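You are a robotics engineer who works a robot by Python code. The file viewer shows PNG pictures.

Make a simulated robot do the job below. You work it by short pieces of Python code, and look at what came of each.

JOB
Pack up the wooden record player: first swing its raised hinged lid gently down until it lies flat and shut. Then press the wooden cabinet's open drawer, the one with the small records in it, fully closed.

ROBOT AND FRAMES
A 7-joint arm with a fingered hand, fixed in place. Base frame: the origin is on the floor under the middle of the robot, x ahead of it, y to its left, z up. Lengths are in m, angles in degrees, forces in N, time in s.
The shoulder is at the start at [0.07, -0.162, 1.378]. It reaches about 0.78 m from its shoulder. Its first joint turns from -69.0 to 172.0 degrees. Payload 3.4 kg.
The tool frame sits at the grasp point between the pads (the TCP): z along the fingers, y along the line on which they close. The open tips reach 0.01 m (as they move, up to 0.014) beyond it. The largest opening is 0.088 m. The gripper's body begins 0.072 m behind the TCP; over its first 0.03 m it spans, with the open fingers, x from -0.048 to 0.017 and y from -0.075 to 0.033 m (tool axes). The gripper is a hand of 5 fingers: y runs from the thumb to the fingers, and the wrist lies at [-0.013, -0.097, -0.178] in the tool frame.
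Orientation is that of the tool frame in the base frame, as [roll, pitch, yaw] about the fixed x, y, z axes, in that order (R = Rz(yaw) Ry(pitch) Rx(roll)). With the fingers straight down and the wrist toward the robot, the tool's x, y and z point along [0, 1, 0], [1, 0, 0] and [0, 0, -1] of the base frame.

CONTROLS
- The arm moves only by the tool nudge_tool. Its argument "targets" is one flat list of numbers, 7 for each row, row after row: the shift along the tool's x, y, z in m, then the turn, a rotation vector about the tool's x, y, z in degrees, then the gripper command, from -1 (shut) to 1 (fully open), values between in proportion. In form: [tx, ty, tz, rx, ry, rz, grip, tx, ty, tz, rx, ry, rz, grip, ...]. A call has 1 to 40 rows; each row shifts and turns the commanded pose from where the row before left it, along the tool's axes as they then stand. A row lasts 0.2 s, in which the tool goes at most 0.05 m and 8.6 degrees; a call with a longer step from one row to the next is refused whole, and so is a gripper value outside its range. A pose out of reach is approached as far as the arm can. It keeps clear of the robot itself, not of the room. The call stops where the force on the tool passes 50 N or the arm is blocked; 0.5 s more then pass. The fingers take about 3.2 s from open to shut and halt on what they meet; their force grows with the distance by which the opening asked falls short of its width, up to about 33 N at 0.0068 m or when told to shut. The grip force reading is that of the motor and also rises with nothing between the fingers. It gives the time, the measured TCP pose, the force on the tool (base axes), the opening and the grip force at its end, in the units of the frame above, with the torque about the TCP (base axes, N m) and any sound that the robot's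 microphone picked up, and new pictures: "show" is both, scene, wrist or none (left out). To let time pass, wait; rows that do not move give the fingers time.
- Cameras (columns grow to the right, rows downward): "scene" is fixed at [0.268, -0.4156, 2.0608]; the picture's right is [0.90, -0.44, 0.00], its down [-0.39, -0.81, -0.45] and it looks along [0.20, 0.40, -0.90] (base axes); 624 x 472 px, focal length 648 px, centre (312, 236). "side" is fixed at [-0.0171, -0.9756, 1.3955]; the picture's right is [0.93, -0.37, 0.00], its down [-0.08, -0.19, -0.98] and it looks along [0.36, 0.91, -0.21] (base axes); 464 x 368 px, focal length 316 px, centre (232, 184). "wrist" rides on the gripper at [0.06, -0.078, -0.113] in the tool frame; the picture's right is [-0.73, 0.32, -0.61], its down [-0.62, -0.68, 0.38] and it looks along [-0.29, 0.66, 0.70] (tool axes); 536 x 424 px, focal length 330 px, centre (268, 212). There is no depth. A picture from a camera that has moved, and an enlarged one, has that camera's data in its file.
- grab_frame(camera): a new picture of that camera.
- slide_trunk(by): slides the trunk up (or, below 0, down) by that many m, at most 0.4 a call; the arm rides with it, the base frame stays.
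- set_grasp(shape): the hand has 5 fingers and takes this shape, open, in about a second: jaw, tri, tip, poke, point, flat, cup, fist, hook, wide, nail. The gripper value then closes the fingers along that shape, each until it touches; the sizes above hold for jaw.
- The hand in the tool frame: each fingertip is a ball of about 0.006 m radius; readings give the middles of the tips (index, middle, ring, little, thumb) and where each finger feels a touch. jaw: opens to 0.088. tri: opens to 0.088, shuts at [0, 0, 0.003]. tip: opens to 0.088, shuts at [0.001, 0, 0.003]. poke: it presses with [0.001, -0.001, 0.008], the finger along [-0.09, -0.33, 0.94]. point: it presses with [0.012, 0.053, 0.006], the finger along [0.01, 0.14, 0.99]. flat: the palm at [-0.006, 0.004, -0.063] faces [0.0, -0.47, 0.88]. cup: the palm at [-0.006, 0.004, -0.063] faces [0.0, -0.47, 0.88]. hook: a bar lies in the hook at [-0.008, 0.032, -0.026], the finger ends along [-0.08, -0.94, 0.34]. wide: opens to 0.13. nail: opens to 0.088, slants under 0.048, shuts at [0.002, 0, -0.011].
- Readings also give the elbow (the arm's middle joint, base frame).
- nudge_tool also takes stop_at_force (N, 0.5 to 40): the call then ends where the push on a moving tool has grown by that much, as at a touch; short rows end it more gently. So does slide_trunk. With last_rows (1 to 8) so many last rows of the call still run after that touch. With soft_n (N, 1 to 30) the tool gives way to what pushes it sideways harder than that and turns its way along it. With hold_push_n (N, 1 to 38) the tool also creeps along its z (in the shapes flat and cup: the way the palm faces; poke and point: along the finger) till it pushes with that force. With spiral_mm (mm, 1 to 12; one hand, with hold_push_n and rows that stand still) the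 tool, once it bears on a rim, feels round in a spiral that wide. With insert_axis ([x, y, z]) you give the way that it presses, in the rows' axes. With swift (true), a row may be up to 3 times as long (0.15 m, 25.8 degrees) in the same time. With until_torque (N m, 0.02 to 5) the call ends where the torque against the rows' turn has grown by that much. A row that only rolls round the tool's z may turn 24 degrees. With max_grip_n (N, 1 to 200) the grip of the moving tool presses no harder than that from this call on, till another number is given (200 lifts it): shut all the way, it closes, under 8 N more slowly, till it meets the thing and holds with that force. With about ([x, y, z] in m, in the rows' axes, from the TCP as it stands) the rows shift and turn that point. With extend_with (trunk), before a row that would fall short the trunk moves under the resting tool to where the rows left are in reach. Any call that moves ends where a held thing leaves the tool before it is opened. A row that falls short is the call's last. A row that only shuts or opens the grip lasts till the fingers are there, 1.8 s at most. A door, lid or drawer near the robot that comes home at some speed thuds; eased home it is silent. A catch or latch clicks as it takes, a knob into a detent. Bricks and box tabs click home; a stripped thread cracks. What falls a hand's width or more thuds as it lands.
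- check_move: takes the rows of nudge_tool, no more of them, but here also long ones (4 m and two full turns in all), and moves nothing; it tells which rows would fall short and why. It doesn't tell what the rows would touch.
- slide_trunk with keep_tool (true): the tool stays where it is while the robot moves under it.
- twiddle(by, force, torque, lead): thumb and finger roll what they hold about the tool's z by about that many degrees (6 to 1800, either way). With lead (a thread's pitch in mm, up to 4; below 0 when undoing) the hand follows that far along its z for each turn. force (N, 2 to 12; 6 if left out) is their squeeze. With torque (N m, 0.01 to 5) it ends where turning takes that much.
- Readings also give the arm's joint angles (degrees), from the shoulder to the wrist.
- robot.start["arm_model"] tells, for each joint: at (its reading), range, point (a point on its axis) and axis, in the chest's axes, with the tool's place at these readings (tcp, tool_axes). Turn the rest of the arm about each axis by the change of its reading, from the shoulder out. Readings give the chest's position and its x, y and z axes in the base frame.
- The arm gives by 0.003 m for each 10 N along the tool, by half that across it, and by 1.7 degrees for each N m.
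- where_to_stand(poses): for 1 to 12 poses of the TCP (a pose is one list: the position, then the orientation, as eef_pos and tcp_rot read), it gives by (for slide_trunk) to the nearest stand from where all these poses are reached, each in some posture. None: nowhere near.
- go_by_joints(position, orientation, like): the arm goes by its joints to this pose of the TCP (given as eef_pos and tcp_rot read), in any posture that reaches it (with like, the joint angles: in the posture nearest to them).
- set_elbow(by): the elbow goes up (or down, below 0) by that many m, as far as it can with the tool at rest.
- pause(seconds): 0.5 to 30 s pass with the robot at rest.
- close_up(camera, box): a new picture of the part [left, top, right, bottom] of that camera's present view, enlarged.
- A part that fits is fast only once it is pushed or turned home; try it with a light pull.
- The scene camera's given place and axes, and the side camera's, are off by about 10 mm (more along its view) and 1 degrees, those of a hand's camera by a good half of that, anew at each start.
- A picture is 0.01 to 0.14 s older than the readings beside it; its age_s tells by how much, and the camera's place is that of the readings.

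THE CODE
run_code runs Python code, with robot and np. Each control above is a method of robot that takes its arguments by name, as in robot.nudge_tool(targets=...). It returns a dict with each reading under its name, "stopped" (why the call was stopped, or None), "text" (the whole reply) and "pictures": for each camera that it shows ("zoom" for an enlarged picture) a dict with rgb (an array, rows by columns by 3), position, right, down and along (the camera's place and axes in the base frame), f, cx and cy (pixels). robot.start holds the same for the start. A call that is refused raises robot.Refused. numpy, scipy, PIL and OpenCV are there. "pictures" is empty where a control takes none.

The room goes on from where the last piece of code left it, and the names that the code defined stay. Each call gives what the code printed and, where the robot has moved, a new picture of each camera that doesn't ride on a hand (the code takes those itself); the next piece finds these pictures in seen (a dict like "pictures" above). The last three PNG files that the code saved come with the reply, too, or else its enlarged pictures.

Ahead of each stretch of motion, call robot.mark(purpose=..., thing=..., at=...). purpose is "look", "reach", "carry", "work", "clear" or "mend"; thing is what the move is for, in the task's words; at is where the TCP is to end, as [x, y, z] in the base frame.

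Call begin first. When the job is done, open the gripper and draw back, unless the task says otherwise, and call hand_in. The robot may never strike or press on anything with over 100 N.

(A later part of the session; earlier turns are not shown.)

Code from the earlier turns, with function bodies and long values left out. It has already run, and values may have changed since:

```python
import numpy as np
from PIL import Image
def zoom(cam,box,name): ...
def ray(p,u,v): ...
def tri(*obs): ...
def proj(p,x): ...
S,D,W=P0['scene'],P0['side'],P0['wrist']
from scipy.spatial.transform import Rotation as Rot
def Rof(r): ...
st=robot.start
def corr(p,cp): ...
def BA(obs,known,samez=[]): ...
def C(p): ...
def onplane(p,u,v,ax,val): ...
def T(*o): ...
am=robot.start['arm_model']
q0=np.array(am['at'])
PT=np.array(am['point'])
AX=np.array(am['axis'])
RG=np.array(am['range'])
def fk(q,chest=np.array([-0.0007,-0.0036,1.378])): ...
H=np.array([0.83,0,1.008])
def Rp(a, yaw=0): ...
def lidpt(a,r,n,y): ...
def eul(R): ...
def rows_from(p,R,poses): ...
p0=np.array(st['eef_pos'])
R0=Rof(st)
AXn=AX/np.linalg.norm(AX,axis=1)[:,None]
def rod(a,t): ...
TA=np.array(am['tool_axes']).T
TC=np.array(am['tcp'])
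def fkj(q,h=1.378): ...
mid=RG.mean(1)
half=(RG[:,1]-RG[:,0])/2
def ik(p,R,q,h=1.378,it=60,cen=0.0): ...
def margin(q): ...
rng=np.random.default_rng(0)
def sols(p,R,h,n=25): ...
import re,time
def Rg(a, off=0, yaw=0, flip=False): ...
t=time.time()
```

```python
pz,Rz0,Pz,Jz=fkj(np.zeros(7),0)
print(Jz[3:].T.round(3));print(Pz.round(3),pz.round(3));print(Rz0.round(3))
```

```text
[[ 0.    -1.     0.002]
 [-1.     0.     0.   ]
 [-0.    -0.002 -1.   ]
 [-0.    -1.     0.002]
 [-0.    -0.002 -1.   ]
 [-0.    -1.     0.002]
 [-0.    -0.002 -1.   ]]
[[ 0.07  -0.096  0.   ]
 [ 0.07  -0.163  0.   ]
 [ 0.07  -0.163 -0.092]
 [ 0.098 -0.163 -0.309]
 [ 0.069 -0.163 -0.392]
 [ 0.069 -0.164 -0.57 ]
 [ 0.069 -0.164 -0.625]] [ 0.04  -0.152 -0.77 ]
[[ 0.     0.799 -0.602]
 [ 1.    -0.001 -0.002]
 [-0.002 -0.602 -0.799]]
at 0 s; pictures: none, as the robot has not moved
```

```python
SH=np.array([0.07,-0.163,0]);U=np.array([0.028,0,-0.309]);F=np.array([-0.029,0,-0.261]);WT=Rz0.T@(Pz[5]-pz)
print(WT)
Ry=lambda a:Rot.from_euler('y',a,degrees=True).as_matrix()
j4s=np.linspace(12,150,500);d4=np.array([np.linalg.norm(U+Ry(-a)@F) for a in j4s])
PS=np.arange(-180,180,3.0)
wrap=lambda a:(a+180)%360-180
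def allik(p,R,h):
    w=p+R@WT-SH-[0,0,h];d=np.linalg.norm(w)
    if d>d4[0] or d<d4[-1]: return None
    j4=np.interp(-d,-d4,j4s);w0=U+Ry(-j4)@F
    def frame(w,e):
        a=w/np.linalg.norm(w);b=e-a*(a@e);b/=np.linalg.norm(b);return np.array([a,b,np.cross(a,b)]).T
    Rs0=frame(w,np.array([0,-1,0.]))@frame(w0,U).T
    Rs=Rot.from_rotvec(np.outer(np.radians(PS),w/d)).as_matrix()@Rs0
    e=-Rot.from_matrix(Rs).as_euler('YXZ',degrees=True)
    Rw=np.transpose(Rs@Ry(-j4),(0,2,1))@R@Rz0.T
    f=-Rot.from_matrix(Rw).as_euler('ZYZ',degrees=True)
    out={}
    for sb in (0,1):
        ee=e if sb==0 else np.c_[wrap(e[:,0]+180),wrap(180-e[:,1]),wrap(e[:,2]+180)]
        for wb in (0,1):
            ff=f if wb==0 else np.c_[wrap(f[:,0]+180),-f[:,1],wrap(f[:,2]+180)]
            out[sb,wb]=np.c_[ee,np.full(len(PS),j4),ff]
    return out,Rs@U+SH+[0,0,h]
import warnings;warnings.filterwarnings('ignore')
def best(poses,h):
    L=[allik(p,R,h) for p,R in poses]
    if any(l is None for l in L): return []
    res=[]
    for br in L[0][0]:
        Q=[l[0][br] for l in L]
        M=[np.minimum(np.minimum(q-RG[:,0],RG[:,1]-q).min(1),(-0.2-l[1][:,1])*500+15) for q,l in zip(Q,L)]
        if min(m.max() for m in M)<0: continue
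        V=M[0];bk=[]
        for i in range(1,len(Q)):
            dd=np.abs(Q[i][:,None]-Q[i-1][None]).max(2)
            c=np.where(dd<30,V[None]-dd*1e-3,-99);bk.append(c.argmax(1));V=np.minimum(c.max(1),M[i])+M[i]*1e-3
        k=V.argmax();idx=[k]
        for b in bk[::-1]: idx.append(b[idx[-1]])
        idx=idx[::-1]
        res.append((V.max(),br,np.array([q[i] for q,i in zip(Q,idx)]),np.array([l[1][i] for l,i in zip(L,idx)])))
    return res
o,E=allik(p0,R0,1.378);k=np.abs(o[1,1]-q0).max(1).argmin();print(o[1,1][k],E[k])
t=time.time();RES=[]
for flip in (False,True):
 for h in (1.45,1.378,1.3,1.2,1.1,1.0):
  for y in (0.03,-0.13,-0.28):
   for yaw in (-20,0,20,40):
    off=-5 if flip else 5
    for r in best([(lidpt(a,0.40,0.0075,y),Rg(a,off,yaw,flip)) for a in range(50,-1,-5)],h):
        if r[0]>0: RES.append((r[0],r[1],flip,h,y,yaw,r[2][0].round(),r[2][-1].round()))
print(time.time()-t)
RES.sort(key=lambda r:-r[0])
for br in [(0,0),(0,1),(1,0),(1,1)]:
  for flip in (False,True):
    for r in [r for r in RES if r[1]==br and r[2]==flip][:8]: print(round(r[0],1),*r[1:])
```

```text
[-0.01260981 -0.09687348 -0.17790911]
[  10.86602857  136.07857491   36.17858743  107.98545066  -50.98663766   78.91411447 -140.96258926] [ 0.04807706 -0.36543906  1.61210001]
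1.7163076400756836
23.4 (0, 0) False 1.1 -0.28 40 [127.  58. -90.  65. 128. -51.   4.] [ -3.  26.  34. 111. 136. -52. -75.]
18.3 (0, 0) False 1.2 -0.28 40 [ 96.  67. -63.  82. 114. -46.   8.] [ -7.  23.  27.  96. 146. -62. -97.]
16.9 (0, 0) False 1.3 -0.28 20 [ 64.  67. -35. 103.  71. -49.  30.] [  -9.    7.   32.   87.  142.  -63. -119.]
13.0 (0, 0) False 1.3 -0.13 40 [ 63.  53. -37. 109.  64. -44.  45.] [ -10.    8.   11.   91.  141.  -62. -120.]
11.4 (0, 0) False 1.2 -0.28 20 [100.  66. -63.  93.  82. -53.  28.] [ -12.   10.   32.  109.  136.  -47. -102.]
11.0 (0, 0) False 1.3 0.03 40 [ 118.   37. -112.  111.   18.  -34.  128.] [  25.   33.  -79.   93. -121.  -59.  151.]
9.3 (0, 0) False 1.378 0.03 40 [ 106.   37. -112.  113.    1.  -38.  135.] [  24.   24.  -83.   69. -127.  -72.  162.]
8.5 (0, 0) False 1.378 -0.13 20 [ 115.   57. -118.  119.   19.  -39.  106.] [   5.   35.  -56.   76. -132.  -73.  162.]
15.3 (0, 0) True 1.45 0.03 40 [  96.   25.  -93.   77.  117.  -65. -157.] [  16.   30.  -69.   98.  -20.  -28. -125.]
13.8 (0, 0) True 1.45 -0.13 20 [ 116.   37. -120.   85.  122.  -63. -155.] [  -9.   35.  -36.  104.  -18.  -25. -132.]
13.0 (0, 0) True 1.378 0.03 40 [ 108.   23. -100.   73.  129.  -68. -159.] [  15.   33.  -62.  114.   -4.  -40. -141.]
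11.8 (0, 0) True 1.45 -0.28 0 [ 123.   44. -132.   82.  112.  -69. -152.] [ -3.  54. -48. 101. -41. -37. -80.]
9.3 (0, 0) True 1.45 0.03 20 [ 113.   14. -117.   78.  122.  -59. -139.] [   8.   20.  -63.   97.  -36.  -46. -114.]
7.4 (0, 0) True 1.3 0.03 40 [ 120.   18. -109.   63.  144.  -74. -165.] [  24.   36.  -65.  128.    3.  -55. -138.]
6.1 (0, 0) True 1.378 -0.13 20 [ 127.   33. -126.   80.  133.  -68. -159.] [  -9.   41.  -34.  120.   -8.  -37. -138.]
6.1 (0, 0) True 1.378 -0.28 0 [ 132.   39. -138.   77.  122.  -75. -157.] [  45.   69. -106.  117.  -34.  -56.  -63.]
11.6 (0, 1) False 1.378 -0.13 40 [ 120.   58. -131.  111.  149.   15.  -16.] [ -1.  26. -24.  67.   1.  69.  26.]
4.1 (0, 1) False 1.3 -0.13 40 [ 139.   53. -143.  109.  148.   10.   -3.] [  3.  46. -45.  91.  33.  59.   5.]
1.9 (0, 1) False 1.378 0.03 40 [ 128.   21. -145.  113.  161.   43.    0.] [  8.  18. -52.  69.  22.  61.  -2.]
1.6 (0, 1) False 1.0 -0.13 40 [ 127.   36.  -72.   59.  -79.   58. -151.] [   5.   47.    1.  140. -143.    5. -155.]
19.2 (0, 1) True 1.45 -0.13 40 [ 114.   39. -125.   77.  -35.   62.   -7.] [  -7.   40.  -31.   98. -120.   16.  -33.]
13.0 (0, 1) True 1.45 -0.28 20 [ 122.   48. -134.   74.  -49.   68.   -1.] [ -18.   45.  -16.   94. -114.    8.  -30.]
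12.5 (0, 1) True 1.378 -0.13 40 [ 124.   36. -132.   73.  -26.   69.   -8.] [  -8.   46.  -27.  114. -137.   25.   -9.]
6.2 (0, 1) True 1.45 -0.13 20 [ 118.   36. -124.   85.  -56.   61.   24.] [ -19.    8.   -4.  104. -149.   29.  -29.]
5.6 (0, 1) True 1.45 0.03 40 [ 111.   21. -119.   77.  -39.   52.   11.] [  -9.    8.  -25.   98. -154.   31.  -27.]
5.5 (0, 1) True 1.378 -0.28 20 [ 131.   43. -139.   69.  -41.   75.   -3.] [ -25.   48.   -5.  110. -135.   19.   -4.]
4.8 (0, 1) True 1.378 -0.13 20 [ 128.   32. -130.   80.  -44.   67.   19.] [ -20.    4.    1.  120. -154.   46.  -26.]
4.7 (0, 1) True 1.45 -0.28 0 [ 123.   44. -132.   82.  -68.   69.   28.] [ -19.    6.   15.  101. -146.   29.  -28.]
5.9 (1, 0) False 1.1 -0.28 40 [ -20.  139.   14.   65. -155.  -43.  -39.] [  54.   91.  -90.  111. -118.  -67. -166.]
1.6 (1, 0) False 1.0 -0.13 40 [-44. 143.  90.  59. 116. -51.  26.] [-51. 106.  28. 140. -80. -59. 156.]
13.7 (1, 1) False 1.1 -0.28 40 [-25. 131.  33.  65.  -1.  41. 156.] [ 54.  91. -90. 111.  62.  67.  14.]
at 0 s; pictures: none, as the robot has not moved
```

```python
def track(q,poses,h,cen):
    Q=[];E=[]
    for p,R in poses:
        q,e,P=ik(p,R,q,h,it=14 if cen else 40,cen=cen);Q.append(q);E.append(e)
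    return np.array(Q),max(E)
def jpath(qa,qb,h):
    ps=np.array([fkj(qa+(qb-qa)*s,h)[0] for s in np.linspace(0,1,21)])
    d=ps[-1]-ps[0];tt=np.clip((ps-ps[0])@d/(d@d),0,1)
    return np.linalg.norm(ps-ps[0]-np.outer(tt,d),axis=1).max(),ps
for h in (1.3,1.25,1.2,1.15):
  for y in (-0.24,-0.29):
    for yaw in (20,30):
      for off in (0,):
        poses=[(lidpt(50,0.47,0.0075,y-0.07*np.tan(np.radians(yaw))),Rg(50,off,yaw))]+[(lidpt(a,0.395,0.0075,y),Rg(a,off,yaw)) for a in np.arange(50,-1,-2.5)]+[(lidpt(0,0.45,0.0075,y-0.055*np.tan(np.radians(yaw))),Rg(0,off,yaw))]
        rr=[r for r in best(poses,h) if r[1]==(0,0)]
        if not rr: continue
        r=rr[0]
        Q,e=track(r[2][0],poses,h,0);Q2,e2=track(r[2][0],poses,h,5)
        dv,ps=jpath(q0,r[2][0],h)
        print(h,y,yaw,off,round(r[0],1),r[2][0].round(),r[2][-1].round(),'| LS',round(min(map(margin,Q))),round(e,3),'cen',round(min(map(margin,Q2))),round(e2,3),'dev',round(dv,2),ps.max(0).round(2))
```

```text
1.3 -0.24 20 0 12.9 [ 70.  74. -36. 114.  68. -50.  42.] [ -17.    4.   30.   91.  150.  -68. -125.] | LS 12 0.0 cen 13 0.0 dev 0.23 [ 0.54 -0.17  1.64]
1.3 -0.24 30 0 7.0 [ 62.  76. -29. 107.  86. -42.  29.] [ -15.   14.   26.   84.  155.  -74. -122.] | LS 11 0.0 cen 11 0.0 dev 0.24 [ 0.54 -0.16  1.65]
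1.3 -0.29 20 0 9.5 [ 73.  80. -41. 107.  81. -43.  29.] [ -14.   10.   33.   84.  153.  -72. -123.] | LS 0 0.051 cen 0 0.052 dev 0.24 [ 0.53 -0.17  1.65]
1.3 -0.29 30 0 2.6 [ 78.  83. -51.  99. 106. -36.  11.] [ -13.   21.   26.   75.  161.  -78. -122.] | LS 0 0.008 cen 0 0.023 dev 0.27 [ 0.54 -0.17  1.67]
1.25 -0.24 20 0 9.6 [114.  75. -79. 108.  77. -46.  43.] [ -18.    3.   32.  103.  147.  -60. -117.] | LS 0 0.004 cen 0 0.021 dev 0.25 [ 0.54 -0.19  1.6 ]
1.25 -0.24 30 0 13.6 [101.  77. -67. 102.  94. -41.  29.] [ -16.   12.   31.   96.  150.  -67. -112.] | LS 0 0.037 cen 0 0.041 dev 0.27 [ 0.54 -0.18  1.62]
1.25 -0.29 20 0 15.9 [112.  79. -77. 101.  88. -45.  28.] [ -15.    8.   38.   96.  148.  -64. -113.] | LS 0 0.018 cen 0 0.034 dev 0.27 [ 0.54 -0.19  1.62]
1.25 -0.29 30 0 9.7 [109.  80. -77.  93. 108. -41.  12.] [ -14.   18.   34.   88.  154.  -71. -110.] | LS 0 0.013 cen 0 0.042 dev 0.29 [ 0.54 -0.18  1.63]
1.2 -0.24 20 0 7.0 [136.  70. -98. 101.  86. -46.  39.] [ -20.    5.   33.  114.  146.  -51. -111.] | LS 0 0.023 cen 0 0.041 dev 0.27 [ 0.54 -0.2   1.56]
1.2 -0.24 30 0 13.6 [127.  73. -90.  95. 102. -42.  26.] [ -16.   10.   36.  107.  144.  -61. -101.] | LS 0 0.035 cen 0 0.047 dev 0.29 [ 0.54 -0.19  1.57]
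1.2 -0.29 20 0 14.3 [137.  73. -99.  94.  96. -46.  25.] [ -14.    6.   43.  107.  141.  -59. -101.] | LS 0 0.046 cen 0 0.075 dev 0.28 [ 0.54 -0.2   1.57]
1.2 -0.29 30 0 15.3 [134.  75. -99.  86. 115. -43.  11.] [ -14.   16.   39.   99.  149.  -65. -100.] | LS 0 0.057 cen 0 0.08 dev 0.3 [ 0.54 -0.19  1.58]
1.15 -0.24 20 0 4.9 [140.  65. -96.  92.  92. -51.  34.] [ -20.    7.   34.  124.  142.  -42. -101.] | LS 0 0.035 cen 0 0.035 dev 0.29 [ 0.55 -0.2   1.53]
1.15 -0.24 30 0 11.5 [133.  67. -90.  86. 105. -48.  24.] [-14.  10.  39. 116. 139. -55. -90.] | LS 0 0.028 cen 0 0.025 dev 0.3 [ 0.55 -0.19  1.54]
1.15 -0.29 20 0 12.4 [140.  67. -97.  84. 100. -52.  22.] [-14.   8.  44. 116. 138. -51. -92.] | LS 0 0.111 cen 0 0.111 dev 0.3 [ 0.55 -0.2   1.54]
1.15 -0.29 30 0 19.5 [138.  68. -97.  77. 116. -50.  10.] [-11.  15.  45. 108. 141. -60. -87.] | LS 0 0.046 cen 0 0.047 dev 0.31 [ 0.55 -0.2   1.55]
at 0 s; pictures: none, as the robot has not moved
```

```python
print(jpath(q0,np.array([70,74,-36,114,68,-50,42.]),1.3)[1][::2].round(2))
def arcposes(y,yaw,off,pre=0.47):
    return [(lidpt(50,pre,0.0075,y),Rg(50,off,yaw))]+[(lidpt(a,0.395,0.0075,y),Rg(a,off,yaw)) for a in np.arange(50,-1,-2.5)]+[(lidpt(0,0.45,0.0075,y),Rg(0,off,yaw))]
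for h in (1.32,1.28):
  for y in (-0.18,-0.22,-0.26):
    for yaw in (15,25):
        poses=arcposes(y,yaw,0)
        o,E=allik(*poses[0],h)
        for q in o[0,0][::4]:
            if margin(q)<8 or q[1]<20 or q[0]>125: continue
            Q,e=track(q,poses,h,0)
            dv,ps=jpath(q0,q,h)
            print(h,y,yaw,q.round(),Q[-2].round(),'| LS',round(min(map(margin,Q))),round(e,3),'step',np.abs(np.diff(Q[1:-1],axis=0)).max().round(),'dev',round(dv,3))
```

```text
[[ 0.34 -0.21  1.46]
 [ 0.34 -0.18  1.48]
 [ 0.34 -0.17  1.53]
 [ 0.35 -0.19  1.59]
 [ 0.36 -0.24  1.63]
 [ 0.39 -0.3   1.64]
 [ 0.42 -0.36  1.62]
 [ 0.47 -0.39  1.57]
 [ 0.51 -0.38  1.5 ]
 [ 0.53 -0.33  1.43]
 [ 0.53 -0.26  1.38]]
1.32 -0.18 15 [113.  69. -90. 126.  45. -52.  76.] [  12.   47.  -67.   87. -118.  -81.  154.] | LS 0 0.0 step 10.0 dev 0.184
1.32 -0.18 15 [ 88.  66. -60. 126.  47. -60.  66.] [  12.   47.  -67.   87. -118.  -81.  154.] | LS 0 0.0 step 11.0 dev 0.198
1.32 -0.18 15 [ 72.  60. -39. 126.  46. -69.  58.] [  -6.   36.  -34.   87. -140.  -65.  167.] | LS 5 0.0 step 22.0 dev 0.211
1.32 -0.18 25 [111.  72. -90. 123.  50. -39.  74.] [  16.   49.  -71.   83. -122.  -81.  165.] | LS 0 0.001 step 12.0 dev 0.176
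1.32 -0.18 25 [ 82.  69. -56. 123.  53. -48.  64.] [   4.   45.  -50.   83. -134.  -73.  172.] | LS 0 0.0 step 12.0 dev 0.189
1.32 -0.18 25 [ 66.  62. -33. 123.  54. -57.  56.] [-10.   7.  12.  83. -24.  63.  42.] | LS 11 0.0 step 8.0 dev 0.204
1.32 -0.18 25 [ 57.  54. -19. 123.  53. -66.  48.] [-11.  19.  -3.  83.  -3.  60.  26.] | LS 11 0.0 step 7.0 dev 0.221
1.32 -0.22 15 [113.  74. -90. 123.  51. -46.  67.] [   8.   50.  -61.   84. -120.  -81.  161.] | LS 0 0.001 step 11.0 dev 0.191
1.32 -0.22 15 [ 82.  71. -53. 123.  52. -55.  58.] [   8.   50.  -61.   84. -120.  -81.  161.] | LS 0 0.001 step 13.0 dev 0.203
1.32 -0.22 15 [ 65.  64. -30. 123.  52. -64.  50.] [ -9.  -0.  24.  84. -31.  64.  44.] | LS 10 0.0 step 9.0 dev 0.217
1.32 -0.22 15 [ 57.  55. -16. 123.  50. -73.  43.] [-13.  13.   6.  84.  -6.  58.  26.] | LS 8 0.0 step 8.0 dev 0.235
1.32 -0.22 25 [111.  77. -90. 119.  60. -34.  62.] [  12.   51.  -64.   80. -126.  -81.  172.] | LS 0 0.007 step 16.0 dev 0.188
1.32 -0.22 25 [ 75.  74. -48. 119.  62. -44.  54.] [ -6.   2.  28.  80. -38.  72.  55.] | LS 7 0.0 step 14.0 dev 0.198
1.32 -0.22 25 [ 58.  66. -25. 119.  62. -53.  47.] [-11.  20.   2.  80.  -5.  64.  33.] | LS 15 0.0 step 9.0 dev 0.214
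1.32 -0.22 25 [ 52.  57. -12. 119.  60. -63.  40.] [-10.  31. -13.  80.  13.  64.  19.] | LS 14 0.0 step 7.0 dev 0.233
1.32 -0.22 25 [ 50.  48.  -3. 119.  58. -72.  34.] [ -6.  38. -25.  80.  27.  68.  10.] | LS 9 0.0 step 10.0 dev 0.255
1.32 -0.26 15 [113.  79. -90. 119.  58. -41.  57.] [   4.   51.  -54.   80. -123.  -81.  169.] | LS 0 0.004 step 14.0 dev 0.203
1.32 -0.26 15 [ 73.  75. -43. 119.  59. -51.  49.] [   2.   50.  -49.   80. -125.  -79.  170.] | LS 0 0.0 step 17.0 dev 0.211
1.32 -0.26 15 [ 57.  67. -21. 119.  58. -60.  42.] [-12.  15.  12.  80.  -9.  61.  32.] | LS 14 0.0 step 10.0 dev 0.227
1.32 -0.26 15 [ 52.  58.  -9. 119.  56. -69.  35.] [-13.  26.  -3.  80.  12.  62.  17.] | LS 12 0.0 step 8.0 dev 0.248
1.32 -0.26 25 [111.  81. -90. 114.  72. -31.  47.] [  13.   54.  -65.   74. -125.  -81.  172.] | LS 0 0.049 step 25.0 dev 0.207
1.32 -0.26 25 [ 66.  77. -38. 114.  72. -41.  42.] [ -8.  17.  15.  75. -18.  69.  45.] | LS 10 0.0 step 16.0 dev 0.211
1.32 -0.26 25 [ 51.  69. -17. 114.  70. -51.  37.] [ -9.  33. -10.  75.  13.  68.  25.] | LS 11 0.0 step 10.0 dev 0.229
1.32 -0.26 25 [ 47.  59.  -5. 114.  67. -61.  32.] [ -6.  41. -24.  75.  28.  72.  15.] | LS 6 0.0 step 10.0 dev 0.25
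1.32 -0.26 25 [ 47.  50.   3. 114.  64. -71.  27.] [  -1.    3.   37.   75.  137.  -78. -119.] | LS 0 0.0 step 20.0 dev 0.273
1.28 -0.18 15 [120.  66. -90. 121.  54. -54.  71.] [  17.   53.  -74.   98. -111.  -81.  147.] | LS 0 0.001 step 10.0 dev 0.204
1.28 -0.18 15 [ 97.  64. -62. 121.  53. -63.  63.] [  17.   53.  -74.   98. -111.  -81.  147.] | LS 0 0.0 step 11.0 dev 0.221
1.28 -0.18 15 [ 82.  58. -41. 121.  52. -72.  56.] [  -4.   45.  -41.   98. -128.  -65.  157.] | LS 3 0.0 step 11.0 dev 0.236
1.28 -0.18 25 [117.  70. -90. 119.  60. -42.  68.] [  23.   56.  -80.   94. -115.  -81.  159.] | LS 0 0.001 step 12.0 dev 0.198
1.28 -0.18 25 [ 92.  67. -59. 119.  60. -51.  61.] [   9.   53.  -58.   94. -125.  -72.  164.] | LS 4 0.0 step 13.0 dev 0.214
1.28 -0.18 25 [ 76.  61. -37. 119.  59. -61.  54.] [-12.   4.  17.  94. -32.  58.  51.] | LS 8 0.0 step 9.0 dev 0.23
1.28 -0.18 25 [ 67.  53. -22. 119.  57. -70.  48.] [-14.  19.   0.  94.  -5.  52.  30.] | LS 8 0.0 step 7.0 dev 0.247
1.28 -0.22 15 [120.  72. -90. 118.  59. -49.  62.] [  13.   57.  -68.   95. -113.  -81.  155.] | LS 0 0.002 step 12.0 dev 0.213
1.28 -0.22 15 [ 92.  69. -57. 118.  58. -59.  55.] [  13.   57.  -68.   95. -113.  -81.  155.] | LS 0 0.001 step 13.0 dev 0.229
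1.28 -0.22 15 [ 76.  62. -34. 118.  57. -68.  48.] [ -8.  -7.  32.  95. -44.  61.  57.] | LS 7 0.0 step 15.0 dev 0.245
1.28 -0.22 25 [117.  75. -90. 115.  69. -38.  57.] [  18.   59.  -72.   91. -118.  -81.  167.] | LS 0 0.002 step 16.0 dev 0.212
1.28 -0.22 25 [ 87.  72. -53. 115.  68. -48.  51.] [   4.   55.  -51.   91. -128.  -73.  172.] | LS 0 0.001 step 18.0 dev 0.226
1.28 -0.22 25 [ 70.  65. -30. 115.  66. -58.  46.] [-13.  18.   9.  91. -13.  56.  41.] | LS 12 0.0 step 11.0 dev 0.242
1.28 -0.22 25 [ 63.  56. -16. 115.  63. -68.  40.] [-13.  32.  -8.  91.  13.  56.  21.] | LS 12 0.0 step 8.0 dev 0.261
1.28 -0.26 15 [120.  76. -90. 115.  66. -45.  52.] [   8.   59.  -61.   91. -115.  -81.  162.] | LS 0 0.006 step 16.0 dev 0.226
1.28 -0.26 15 [ 86.  73. -50. 115.  65. -55.  46.] [   8.   59.  -61.   91. -115.  -81.  162.] | LS 0 0.001 step 17.0 dev 0.24
1.28 -0.26 15 [ 70.  66. -27. 115.  62. -65.  40.] [-13.  10.  20.  91. -20.  55.  43.] | LS 11 0.0 step 13.0 dev 0.256
1.28 -0.26 25 [117.  79. -90. 110.  79. -36.  43.] [  14.   61.  -66.   86. -121.  -81.  172.] | LS 0 0.016 step 26.0 dev 0.231
1.28 -0.26 25 [ 80.  75. -46. 110.  76. -46.  40.] [  14.   61.  -66.   86. -121.  -81.  172.] | LS 0 0.016 step 33.0 dev 0.241
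1.28 -0.26 25 [ 64.  67. -23. 110.  73. -56.  36.] [-13.  31.  -0.  86.   7.  59.  30.] | LS 17 0.0 step 12.0 dev 0.257
1.28 -0.26 25 [ 59.  59. -10. 110.  69. -66.  32.] [-10.  45. -19.  86.  30.  64.  13.] | LS 13 0.0 step 9.0 dev 0.277
at 0 s; pictures: none, as the robot has not moved
```

```python
out=[]
for h in (1.378,1.34,1.31):
  for y in (-0.18,-0.22,-0.26):
    for yaw in (25,35):
     for off in (0,-10,-20):
      for pre in (0.47,0.5):
        p,R=lidpt(50,pre,0.0075,y),Rg(50,off,yaw)
        o,E=allik(p,R,h)
        for q,e in zip(o[0,0][::2],E[::2]):
            if margin(q)<8 or q[1]<20 or q[2]<-30 or q[0]>100: continue
            dv,ps=jpath(q0,q,h)
            out.append((round(dv,3),h,y,yaw,off,pre,q.round(),e.round(2),round(np.linalg.norm(np.diff(ps,axis=0),axis=1).sum(),2)))
out.sort(key=lambda r:r[0])
for h in (1.378,1.34,1.31):
    for r in [r for r in out if r[1]==h][:14]: print(*r)
for h in (1.378,1.34,1.31):
  for y in (-0.16,-0.2):
    for yaw in (20,):
        poses=arcposes(y,yaw,0)
        o,E=allik(*poses[0],h)
        for q in o[0,0][::3]:
            if margin(q)<8 or q[1]<20 or q[2]<-45 or q[0]>100: continue
            Q,e=track(q,poses,h,0)
            dv,ps=jpath(q0,q,h)
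            print(h,y,yaw,q.round(),Q[-2].round(),'| LS',round(min(map(margin,Q))),round(e,3),'step',np.abs(np.diff(Q[1:-1],axis=0)).max().round(),'dev',round(dv,3))
```

```text
0.078 1.378 -0.26 35 -20 0.5 [  8.  85.  -4. 124. -24. -17. 136.] [ 0.1  -0.47  1.35] 0.31
0.082 1.378 -0.26 35 -20 0.5 [  6.  80.   0. 124.  -7. -15. 117.] [ 0.1  -0.47  1.33] 0.33
0.083 1.378 -0.22 35 -20 0.5 [ 29.  79. -23. 129.  -7. -25. 114.] [ 0.13 -0.46  1.33] 0.33
0.087 1.378 -0.22 35 -20 0.5 [ 22.  74. -13. 129.   4. -25. 101.] [ 0.13 -0.46  1.3 ] 0.35
0.087 1.378 -0.26 25 -20 0.5 [ 15.  85. -10. 128.  -7. -26. 112.] [ 0.11 -0.47  1.35] 0.34
0.087 1.378 -0.26 35 -20 0.47 [ 21.  79. -19. 120. -26. -15. 133.] [ 0.12 -0.47  1.33] 0.35
0.087 1.378 -0.26 35 -20 0.47 [ 16.  75. -10. 120.  -7. -13. 111.] [ 0.12 -0.46  1.3 ] 0.36
0.089 1.378 -0.26 35 -20 0.5 [  7.  75.   3. 124.  11. -15.  95.] [ 0.11 -0.46  1.31] 0.36
0.092 1.378 -0.22 35 -20 0.47 [ 28.  73. -23. 125.  -8. -22. 110.] [ 0.14 -0.45  1.3 ] 0.36
0.092 1.378 -0.26 25 -20 0.47 [ 24.  79. -20. 124.  -9. -24. 108.] [ 0.12 -0.46  1.33] 0.37
0.093 1.378 -0.26 25 -20 0.5 [ 11.  80.  -2. 128.   3. -26.  98.] [ 0.11 -0.47  1.33] 0.36
0.095 1.378 -0.22 25 -20 0.5 [ 36.  78. -28. 133.   1. -35. 100.] [ 0.14 -0.46  1.33] 0.36
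0.095 1.378 -0.22 35 -20 0.5 [ 20.  69.  -7. 129.  15. -25.  87.] [ 0.13 -0.45  1.28] 0.38
0.096 1.378 -0.18 35 -20 0.5 [ 38.  71. -29. 133.   0. -34. 103.] [ 0.16 -0.45  1.3 ] 0.36
0.083 1.34 -0.26 35 -20 0.5 [ 21.  85. -10. 124.   3. -16. 112.] [ 0.11 -0.47  1.32] 0.32
0.089 1.34 -0.26 35 -20 0.47 [ 28.  79. -18. 120.   3. -15. 108.] [ 0.12 -0.47  1.29] 0.35
0.094 1.34 -0.22 35 -20 0.5 [ 39.  78. -25. 129.  11. -26. 101.] [ 0.14 -0.46  1.3 ] 0.35
0.095 1.34 -0.26 35 -20 0.5 [ 17.  80.  -2. 124.  20. -17.  93.] [ 0.11 -0.47  1.3 ] 0.36
0.097 1.34 -0.26 25 -20 0.5 [ 31.  85. -18. 128.  12. -27.  97.] [ 0.11 -0.47  1.32] 0.36
0.101 1.34 -0.22 35 -20 0.47 [ 35.  73. -23. 125.  10. -25.  96.] [ 0.15 -0.45  1.27] 0.38
0.101 1.34 -0.26 35 -20 0.47 [ 23.  75. -10. 120.  20. -16.  87.] [ 0.13 -0.46  1.27] 0.39
0.102 1.34 -0.26 25 -20 0.47 [ 32.  79. -21. 124.   9. -26.  93.] [ 0.13 -0.46  1.3 ] 0.38
0.103 1.34 -0.22 35 -20 0.5 [ 32.  74. -15. 129.  20. -28.  89.] [ 0.14 -0.46  1.28] 0.38
0.107 1.34 -0.26 25 -20 0.5 [ 24.  80.  -7. 128.  21. -28.  85.] [ 0.12 -0.47  1.3 ] 0.39
0.109 1.34 -0.26 35 -20 0.5 [ 17.  75.   1. 124.  33. -20.  77.] [ 0.12 -0.46  1.27] 0.41
0.11 1.34 -0.22 35 -20 0.47 [ 31.  68. -15. 125.  20. -26.  83.] [ 0.16 -0.45  1.25] 0.41
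0.112 1.34 -0.26 25 -20 0.47 [ 26.  74. -11. 124.  18. -27.  81.] [ 0.13 -0.46  1.27] 0.42
0.114 1.34 -0.18 35 -20 0.47 [ 40.  65. -26. 129.  12. -34.  89.] [ 0.18 -0.44  1.25] 0.41
0.098 1.31 -0.26 35 -20 0.5 [ 38.  85. -20. 122.  23. -18.  95.] [ 0.11 -0.47  1.3 ] 0.35
0.104 1.31 -0.26 35 -20 0.47 [ 37.  79. -21. 119.  22. -17.  91.] [ 0.13 -0.46  1.27] 0.38
0.11 1.31 -0.22 35 -20 0.5 [ 49.  78. -29. 127.  23. -28.  92.] [ 0.14 -0.46  1.28] 0.38
0.113 1.31 -0.26 35 -20 0.5 [ 29.  80.  -8. 122.  35. -20.  80.] [ 0.12 -0.47  1.27] 0.4
0.114 1.31 -0.26 25 -20 0.5 [ 49.  84. -29. 126.  25. -28.  87.] [ 0.12 -0.47  1.3 ] 0.39
0.115 1.31 -0.22 35 -20 0.47 [ 43.  72. -24. 124.  22. -27.  87.] [ 0.16 -0.45  1.25] 0.4
0.118 1.31 -0.26 25 -20 0.47 [ 42.  79. -24. 123.  22. -28.  84.] [ 0.14 -0.46  1.27] 0.41
0.12 1.31 -0.22 35 -20 0.5 [ 41.  73. -18. 127.  30. -31.  82.] [ 0.15 -0.46  1.26] 0.41
0.12 1.31 -0.26 35 -20 0.47 [ 31.  75. -12. 119.  34. -20.  75.] [ 0.14 -0.46  1.25] 0.43
0.125 1.31 -0.26 25 -20 0.5 [ 37.  80. -13. 126.  31. -31.  77.] [ 0.13 -0.47  1.28] 0.43
0.126 1.31 -0.22 35 -20 0.47 [ 38.  68. -16. 124.  29. -30.  76.] [ 0.17 -0.45  1.23] 0.44
0.127 1.31 -0.18 35 -20 0.47 [ 47.  65. -27. 128.  20. -37.  84.] [ 0.19 -0.44  1.23] 0.43
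0.128 1.31 -0.22 25 -20 0.47 [ 48.  71. -28. 128.  20. -38.  81.] [ 0.17 -0.45  1.25] 0.43
0.129 1.31 -0.26 25 -20 0.47 [ 35.  74. -14. 123.  29. -30.  73.] [ 0.14 -0.46  1.25] 0.45
1.378 -0.16 20 [ 56.  58. -33. 129.  38. -62.  61.] [ -5.  -2.  19.  67. -32.  75.  35.] | LS 4 0.0 step 10.0 dev 0.181
1.378 -0.16 20 [ 50.  52. -23. 129.  39. -67.  53.] [ -7.   5.   8.  67. -19.  72.  28.] | LS 8 0.0 step 9.0 dev 0.192
1.378 -0.16 20 [ 46.  45. -15. 129.  39. -72.  46.] [-7. 10. -2. 67. -8. 70. 21.] | LS 9 0.0 step 9.0 dev 0.205
1.378 -0.2 20 [ 57.  69. -37. 127.  44. -50.  61.] [ -4.   2.  22.  64. -31.  78.  39.] | LS 2 0.0 step 10.0 dev 0.171
1.378 -0.2 20 [ 48.  62. -24. 127.  45. -56.  53.] [ -6.  10.   8.  64. -15.  74.  30.] | LS 6 0.0 step 10.0 dev 0.183
1.378 -0.2 20 [ 43.  55. -14. 127.  46. -62.  46.] [-6. 15. -2. 64. -3. 73. 23.] | LS 7 0.0 step 10.0 dev 0.197
1.378 -0.2 20 [ 41.  48.  -7. 127.  46. -68.  40.] [ -6.  20. -11.  64.   7.  73.  17.] | LS 7 0.0 step 10.0 dev 0.212
1.34 -0.16 20 [ 65.  57. -35. 127.  44. -65.  59.] [ -8.  -5.  21.  80. -36.  68.  42.] | LS 9 0.0 step 11.0 dev 0.198
1.34 -0.16 20 [ 58.  51. -25. 127.  44. -71.  53.] [-11.   4.   9.  80. -21.  63.  32.] | LS 9 0.0 step 8.0 dev 0.209
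1.34 -0.2 20 [ 67.  68. -40. 124.  50. -54.  58.] [ -6.  -3.  28.  78. -38.  72.  48.] | LS 7 0.0 step 12.0 dev 0.191
1.34 -0.2 20 [ 57.  62. -26. 124.  50. -61.  52.] [-10.   8.  11.  78. -18.  65.  35.] | LS 12 0.0 step 8.0 dev 0.203
1.34 -0.2 20 [ 52.  55. -16. 124.  50. -67.  46.] [-11.  16.   0.  78.  -4.  64.  25.] | LS 12 0.0 step 8.0 dev 0.217
1.31 -0.16 20 [ 72.  57. -36. 124.  48. -68.  58.] [-10.  -8.  24.  89. -41.  64.  49.] | LS 6 0.0 step 14.0 dev 0.214
1.31 -0.2 20 [ 75.  67. -42. 122.  55. -57.  56.] [ -6.  -6.  31.  87. -44.  69.  55.] | LS 9 0.0 step 22.0 dev 0.209
1.31 -0.2 20 [ 65.  61. -29. 122.  54. -64.  51.] [-12.   7.  14.  87. -22.  60.  40.] | LS 9 0.0 step 9.0 dev 0.221
1.31 -0.2 20 [ 60.  54. -19. 122.  53. -71.  45.] [-13.  16.   2.  87.  -5.  57.  27.] | LS 9 0.0 step 7.0 dev 0.235
at 0 s; pictures: none, as the robot has not moved
```

```python
h=1.31;yG=-0.23;YAW=25
pPre,RPre=lidpt(50,0.48,0.0075,yG-0.015),Rg(50,-15,YAW)
o,E=allik(pPre,RPre,h)
box=np.array([[x,y,z] for x in (-0.048,0.02) for y in (-0.06,0,0.062) for z in (-0.109,-0.05,0.012)]+[[0.08,-0.09,-0.11]])
def lid_dist(P,a=50):
    a=np.radians(a);d=P-H
    r=-d[:,0]*np.cos(a)+d[:,2]*np.sin(a);n=d[:,0]*np.sin(a)+d[:,2]*np.cos(a)
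    return np.sqrt((r-np.clip(r,0,0.42))**2+(n-np.clip(n,0,0.016))**2+(P[:,1]-np.clip(P[:,1],-0.38,0.12))**2)
for q in o[0,0][::2]:
    if margin(q)<8 or q[1]<20 or q[2]<-35 or q[0]>100: continue
    dv,ps=jpath(q0,q,h)
    cl=[];xm=[]
    for s_ in np.linspace(0,1,41):
        p,R,P,J=fkj(q0+(q-q0)*s_,h);B=p+box@R.T;cl.append(lid_dist(B).min());xm.append(B[:,0].max())
    poses=[(lidpt(50,0.48-0.085*s_,0.0075,yG-0.015*(1-s_)),Rg(50,-15*(1-s_),YAW)) for s_ in (0.3,0.6,1)]+arcposes(yG,YAW,0)[1:]
    Q,e=track(q,poses,h,0)
    print(q.round(),round(dv,3),round(min(cl),3),round(max(xm),3),'grasp',Q[2].round(),'end',Q[-2].round(),round(min(map(margin,Q))),np.abs(np.diff(Q[3:-1],axis=0)).max().round())
```

```text
[ 52.  78. -29. 124.  37. -33.  72.] 0.141 0.03 0.586 grasp [ 64.  68. -43. 110.  58. -38.  46.] end [ -9.  10.  19.  82. -26.  66.  49.] 13 13.0
[ 44.  73. -18. 124.  41. -37.  64.] 0.151 0.03 0.586 grasp [ 58.  65. -35. 110.  59. -41.  43.] end [-11.  17.   9.  82. -13.  63.  40.] 16 11.0
[ 40.  69. -11. 124.  44. -41.  58.] 0.162 0.03 0.586 grasp [ 54.  62. -29. 110.  59. -45.  40.] end [-11.  22.   2.  82.  -3.  62.  33.] 16 10.0
[ 39.  64.  -6. 124.  47. -45.  52.] 0.174 0.03 0.586 grasp [ 51.  59. -23. 110.  58. -48.  37.] end [-11.  27.  -4.  82.   4.  62.  27.] 16 9.0
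[ 38.  59.  -2. 124.  48. -49.  47.] 0.186 0.03 0.586 grasp [ 49.  56. -18. 110.  58. -51.  34.] end [-11.  31.  -9.  82.  12.  63.  22.] 16 8.0
[ 38.  54.   2. 124.  49. -53.  42.] 0.198 0.03 0.586 grasp [ 47.  52. -13. 110.  57. -55.  31.] end [-10.  35. -15.  82.  18.  64.  17.] 14 7.0
[ 38.  49.   5. 124.  50. -57.  37.] 0.211 0.03 0.586 grasp [ 46.  48.  -9. 110.  56. -59.  28.] end [ -8.  38. -21.  82.  25.  66.  13.] 12 9.0
[ 39.  44.   8. 124.  50. -62.  33.] 0.223 0.03 0.585 grasp [ 45.  44.  -5. 110.  55. -63.  25.] end [ -6.  41. -27.  82.  31.  68.   9.] 10 12.0
[ 40.  40.  11. 124.  49. -66.  29.] 0.236 0.03 0.585 grasp [ 45.  39.  -1. 110.  54. -67.  22.] end [ -5.  44. -31.  82.  34.  69.   6.] 8 27.0
[ 41.  35.  13. 124.  49. -70.  25.] 0.249 0.03 0.585 grasp [ 45.  35.   3. 110.  52. -71.  18.] end [  -4.   -1.   34.   81.  136.  -74. -119.] 4 18.0
at 0 s; pictures: none, as the robot has not moved
```

```python
L=lambda a:[float(v) for v in a]
robot.mark(purpose='reach',thing="record player's raised lid",at=L(lidpt(50,0.395,0.0075,yG)))
r=robot.slide_trunk(by=-0.068);print(r['text'])
r=robot.go_by_joints(position=L(pPre),orientation=L(eul(RPre)),like=[40,68,-10,124,45,-42,57]);print(r['text'])
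W1=robot.grab_frame(camera='wrist')['pictures']['wrist'];W1['cam']='wrist'
Image.fromarray(W1['rgb']).resize((1072,848),Image.LANCZOS).save('w1.png')
```

```text
time: 1.4
eef_pos: [0.3364, -0.2066, 1.4721]
tcp_rot: [179.8, 0.0, 90.0]
contact_force: [-0.1, -0.8, 0.1]
torque: [0.04, 0.02, -0.04]
grip_width: 0.0877
finger_force: 0.0
shape: jaw
fingertips: [[0.005, 0.0491, 0.0019], [-0.0091, 0.0505, 0.0026], [-0.0227, 0.05, 0.0001], [-0.0363, 0.0477, -0.0157], [-0.0002, -0.0501, 0.0012]]
joint angles: [10.9, 136.2, 36.1, 107.9, -50.9, 79.0, -141.0]
elbow: [0.0453, -0.3638, 1.5452]
trunk travel left (down, up): [-0.797, 0.143]
chest position: [-0.0006, -0.0028, 1.3105]
chest axes: [[1.0, 0.0, 0.0003], [0.0, 1.0, 0.0016], [-0.0003, -0.0016, 1.0]]
time: 6.8
eef_pos: [0.5262, -0.2447, 1.3796]
tcp_rot: [122.2, -18.9, 106.7]
contact_force: [0.0, 0.6, 0.5]
torque: [-0.01, 0.0, 0.04]
grip_width: 0.0877
finger_force: 0.0
shape: jaw
fingertips: [[0.005, 0.0491, 0.0019], [-0.0091, 0.0505, 0.0026], [-0.0227, 0.05, 0.0001], [-0.0363, 0.0477, -0.0157], [-0.0002, -0.0501, 0.0012]]
joint angles: [-19.7, 102.1, 29.6, 124.6, 6.7, -24.8, 115.6]
elbow: [0.1233, -0.463, 1.3741]
trunk travel left (down, up): [-0.797, 0.143]
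chest position: [-0.0001, -0.0029, 1.3108]
chest axes: [[1.0, 0.0, -0.0002], [0.0, 1.0, 0.0022], [0.0002, -0.0022, 1.0]]
at 7 s; pictures: scene, side, w1.png
```

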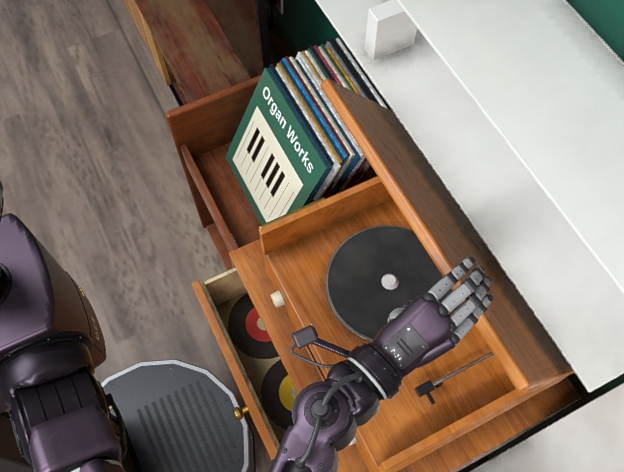

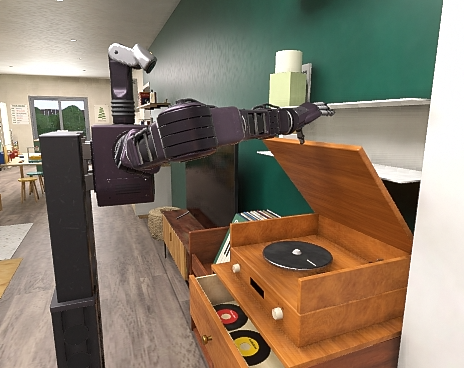

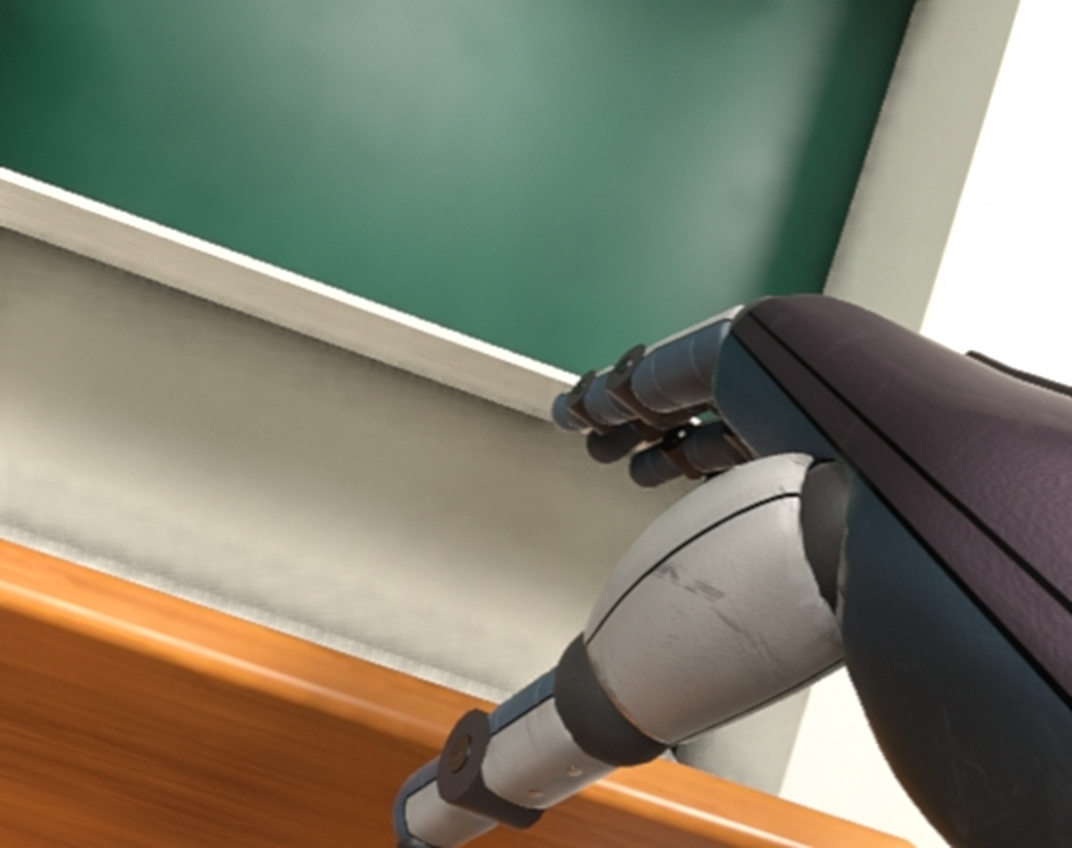

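```python
pc,Rc,qc=np.array(r['eef_pos']),Rof(r),np.array(r['joint angles'])
for n in (0,0.015):
    print(n,[(2*proj(C(W1),lidpt(50,0.417,n,y))).round().tolist() for y in (-0.05,-0.1,-0.15,-0.2,-0.27,-0.32)])
def plan(y,yaw,off=0,off_end=0):
    return [(lidpt(50,0.48-0.085*s_,0.0075,y*s_+(1-s_)*pPre[1]),Rg(50,-15*(1-s_)+off*s_,YAW*(1-s_)+yaw*s_),1) for s_ in (0.25,0.5,0.75,1)]+[(lidpt(a,0.395,0.0075,y),Rg(a,off_end+(off-off_end)*a/50,yaw),1) for a in np.arange(47.5,-1,-2.5)]
for y in (-0.2,-0.23,-0.26,-0.29):
  for yaw in (25,35):
    ps_=plan(y,yaw)
    print(y,yaw,robot.check_move(targets=rows_from(pc,Rc,ps_))['text'].split('\n')[0][:220])
    Q,e=track(qc,[a[:2] for a in ps_],h,0);print('    ',Q[3].round(),Q[-1].round(),round(e,3))
```

```text
0 [[-277.0, 506.0], [-81.0, 570.0], [109.0, 633.0], [294.0, 693.0], [544.0, 775.0], [717.0, 832.0]]
0.015 [[-212.0, 469.0], [-31.0, 530.0], [146.0, 588.0], [319.0, 646.0], [552.0, 723.0], [714.0, 777.0]]
-0.2 25 would fall short: row 16, 17, 18, 19, 20, 21, 22, 23, 24 (row 16: joint 1, 6 at its end (1 is at the shoulder); short by 0.016 m and 2.0 degrees; another posture of the arm reaches the last pose; with extend_with the rob
     [-38. 120.  35. 113.   6. -18. 126.] [-66. 124.  29. 112. -98. -81. 132.] 0.358
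-0.2 35 would fall short: row 16, 17, 18, 19, 20, 21, 22, 23, 24 (row 16: joint 1, 6, 7 at its end (1 is at the shoulder); short by 0.011 m and 2.0 degrees; another posture of the arm reaches the last pose; with extend_with the 
     [-48. 114.  46. 108.  -3.  -7. 134.] [ -66.  123.   27.  106. -101.  -81.  147.] 0.332
-0.23 25 would fall short: row 16, 17, 18, 19, 20, 21, 22, 23, 24 (row 16: joint 1, 6 at its end (1 is at the shoulder); short by 0.004 m and 1.0 degrees; another posture of the arm reaches the last pose; with extend_with the rob
     [-35. 116.  32. 110.   7. -13. 123.] [-66. 120.  27. 108. -97. -81. 141.] 0.333
-0.23 35 would fall short: row 10, 12, 14, 19, 20, 21, 22, 23, 24 (row 10: joint 1, 7 at its end (1 is at the shoulder); short by 0.009 m and 1.0 degrees; another posture of the arm reaches the last pose; with extend_with the rob
     [-47. 111.  45. 105.  -1.  -2. 130.] [ -66.  120.   26.  102. -100.  -81.  154.] 0.316
-0.26 25 would fall short: row 17, 18, 19, 20, 21, 22, 23, 24 (row 17: joint 1, 6 at its end (1 is at the shoulder); short by 0.012 m and 2.0 degrees; another posture of the arm reaches the last pose; with extend_with the robot l
     [-33. 114.  29. 106.   9.  -7. 120.] [-66. 118.  26. 104. -96. -81. 149.] 0.312
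-0.26 35 would fall short: row 17, 18, 19, 20, 21, 22, 23, 24 (row 17: joint 1, 6 at its end (1 is at the shoulder); short by 0.013 m and 2.0 degrees; another posture of the arm reaches the last pose; with extend_with the robot l
     [-45. 109.  43. 100.   3.   4. 126.] [ -66.  117.   25.   98. -100.  -81.  162.] 0.304
-0.29 25 every row is in reach
     [-30. 112.  26. 102.  11.  -1. 116.] [-66. 115.  25.  99. -95. -81. 158.] 0.297
-0.29 35 would fall short: row 17, 18, 19, 20, 21, 22, 23, 24 (row 17: joint 1, 6 at its end (1 is at the shoulder); short by 0.009 m and 1.0 degrees; another posture of the arm reaches the last pose; with extend_with the robot l
     [-42. 108.  39.  96.   7.  11. 121.] [-66. 115.  25.  93.  81.  81. -11.] 0.295
at 7 s; pictures: scene, side
```

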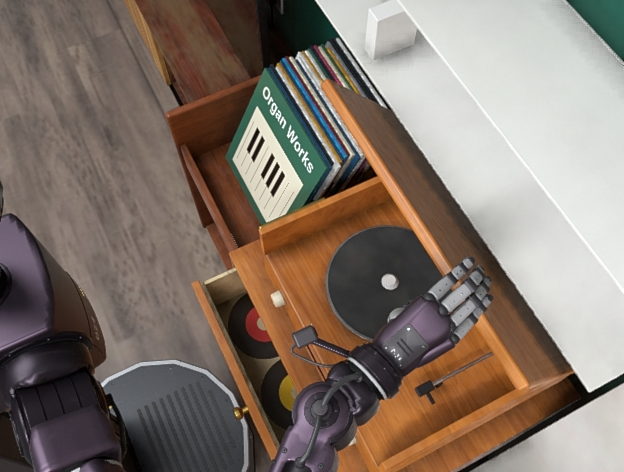

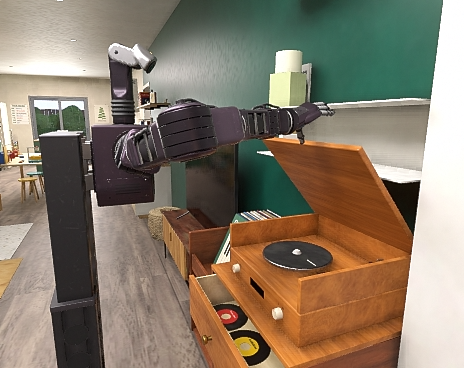

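```python
tipsT=np.array(r['fingertips'])
pP2,RP2=lidpt(50,0.455,0.0075,-0.24),Rg(50,-12,YAW)
o,E=allik(pP2,RP2,h)
for q,e_ in zip(o[0,0][::2],E[::2]):
    if margin(q)<5 or q[1]<20 or q[2]<-70: continue
    dv,ps=jpath(qc,q,h)
    cl=[];xm=[];ct=[]
    for s_ in np.linspace(0,1,21):
        p,R,P,J=fkj(qc+(q-qc)*s_,h);B=p+box@R.T;cl.append(lid_dist(B).min());xm.append(B[:,0].max());ct.append(lid_dist(p+tipsT@R.T).min())
    poses=[(lidpt(50,0.455-0.06*s_,0.0075,yG-0.01*(1-s_)),Rg(50,-12*(1-s_),YAW)) for s_ in (0.3,0.6,1)]+arcposes(yG,YAW,0)[1:]
    Q,e=track(q,poses,h,0)
    print(q.round(1),e_.round(2),round(dv,3),round(min(cl),3),round(min(ct),3),round(max(xm),3),'end',Q[-2].round(),round(min(map(margin,Q))))
```

```text
[ 76.2  79.5 -59.4 121.2  33.3 -29.1  78.4] [ 0.15 -0.46  1.3 ] 0.067 0.005 0.048 0.604 end [  12.   54.  -64.   82. -124.  -81.  172.] 0
[ 58.8  76.3 -38.7 121.2  38.7 -32.3  69.6] [ 0.16 -0.46  1.28] 0.067 0.005 0.048 0.604 end [ -7.   5.  26.  82. -35.  69.  55.] 9
[ 49.3  72.3 -26.  121.2  42.6 -36.   62. ] [ 0.17 -0.45  1.26] 0.071 0.005 0.048 0.604 end [-10.  15.  12.  82. -17.  64.  43.] 15
[ 44.1  67.8 -17.5 121.2  45.5 -39.8  55.5] [ 0.18 -0.45  1.24] 0.077 0.005 0.048 0.604 end [-11.  21.   4.  82.  -5.  62.  34.] 16
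[ 41.2  63.1 -11.3 121.2  47.5 -43.9  49.8] [ 0.19 -0.44  1.22] 0.085 0.004 0.048 0.604 end [-11.  26.  -3.  82.   4.  62.  28.] 16
[ 39.7  58.4  -6.4 121.2  48.9 -48.   44.7] [ 0.2  -0.42  1.2 ] 0.093 0.004 0.046 0.604 end [-11.  31.  -9.  82.  11.  63.  22.] 16
[ 39.   53.6  -2.3 121.2  49.6 -52.2  39.9] [ 0.21 -0.41  1.18] 0.102 0.003 0.045 0.604 end [-10.  35. -15.  82.  18.  64.  17.] 14
[ 39.   48.8   1.4 121.2  50.  -56.5  35.5] [ 0.22 -0.4   1.17] 0.111 0.003 0.042 0.604 end [ -8.  38. -21.  82.  25.  66.  13.] 12
[ 39.3  44.    4.7 121.2  49.9 -60.8  31.3] [ 0.23 -0.38  1.16] 0.121 0.002 0.04 0.604 end [ -6.  41. -27.  82.  31.  68.   9.] 10
[ 40.   39.2   7.8 121.2  49.5 -65.   27.3] [ 0.24 -0.36  1.15] 0.131 0.002 0.037 0.604 end [ -5.  43. -31.  82.  34.  69.   6.] 8
[ 41.   34.4  10.8 121.2  48.8 -69.2  23.3] [ 0.26 -0.34  1.14] 0.141 0.001 0.035 0.604 end [  -4.   -1.   34.   81.  136.  -74. -119.] 4
[ 42.2  29.7  13.8 121.2  47.8 -73.4  19.4] [ 0.27 -0.32  1.13] 0.151 0.0 0.032 0.604 end [  -2.   -2.   37.   81.  133.  -76. -117.] 3
at 7 s; pictures: none, as the robot has not moved
```

```python
r=robot.go_by_joints(position=L(pP2),orientation=L(eul(RP2)),like=[41.2,63.1,-11.3,121.2,47.5,-43.9,49.8]);print(r['text'])
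pc,Rc,qc=np.array(r['eef_pos']),Rof(r),np.array(r['joint angles'])
appr=[(lidpt(50,0.455-0.06*s_,0.0075,yG-0.01*(1-s_)),Rg(50,-12*(1-s_),YAW),1) for s_ in (0.25,0.5,0.75,1)]
arc=[(p,R,1) for p,R in arcposes(yG,YAW,0)[2:]]
print(robot.check_move(targets=rows_from(pc,Rc,appr+arc))['text'])
```

```text
time: 7.8
eef_pos: [0.5428, -0.2409, 1.362]
tcp_rot: [125.1, -19.0, 106.5]
contact_force: [-0.2, 0.4, -0.3]
torque: [-0.01, 0.0, 0.03]
grip_width: 0.0877
finger_force: 0.0
shape: jaw
fingertips: [[0.005, 0.0491, 0.0019], [-0.0091, 0.0505, 0.0026], [-0.0227, 0.05, 0.0001], [-0.0363, 0.0477, -0.0157], [-0.0002, -0.0501, 0.0012]]
joint angles: [-27.0, 105.4, 32.9, 121.7, 2.9, -23.5, 120.5]
elbow: [0.135, -0.4531, 1.3899]
trunk travel left (down, up): [-0.797, 0.143]
chest position: [-0.0003, -0.003, 1.3108]
chest axes: [[1.0, 0.0, -0.0001], [0.0, 1.0, 0.0023], [0.0001, -0.0023, 1.0]]
would fall short: row 16, 17, 18, 19, 20, 21, 22, 23, 24, 25 (row 16: joint 1, 6 at its end (1 is at the shoulder); short by 0.005 m and 1.0 degrees; another posture of the arm reaches the last pose; with extend_with the robot looks for a place from which the rows are in reach)
fingertips at the last pose, as now bent (base frame): [[0.38, -0.225, 1.065], [0.386, -0.237, 1.066], [0.39, -0.251, 1.066], [0.381, -0.27, 1.064], [0.381, -0.23, 0.966]]
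at 8 s; pictures: scene, side
```

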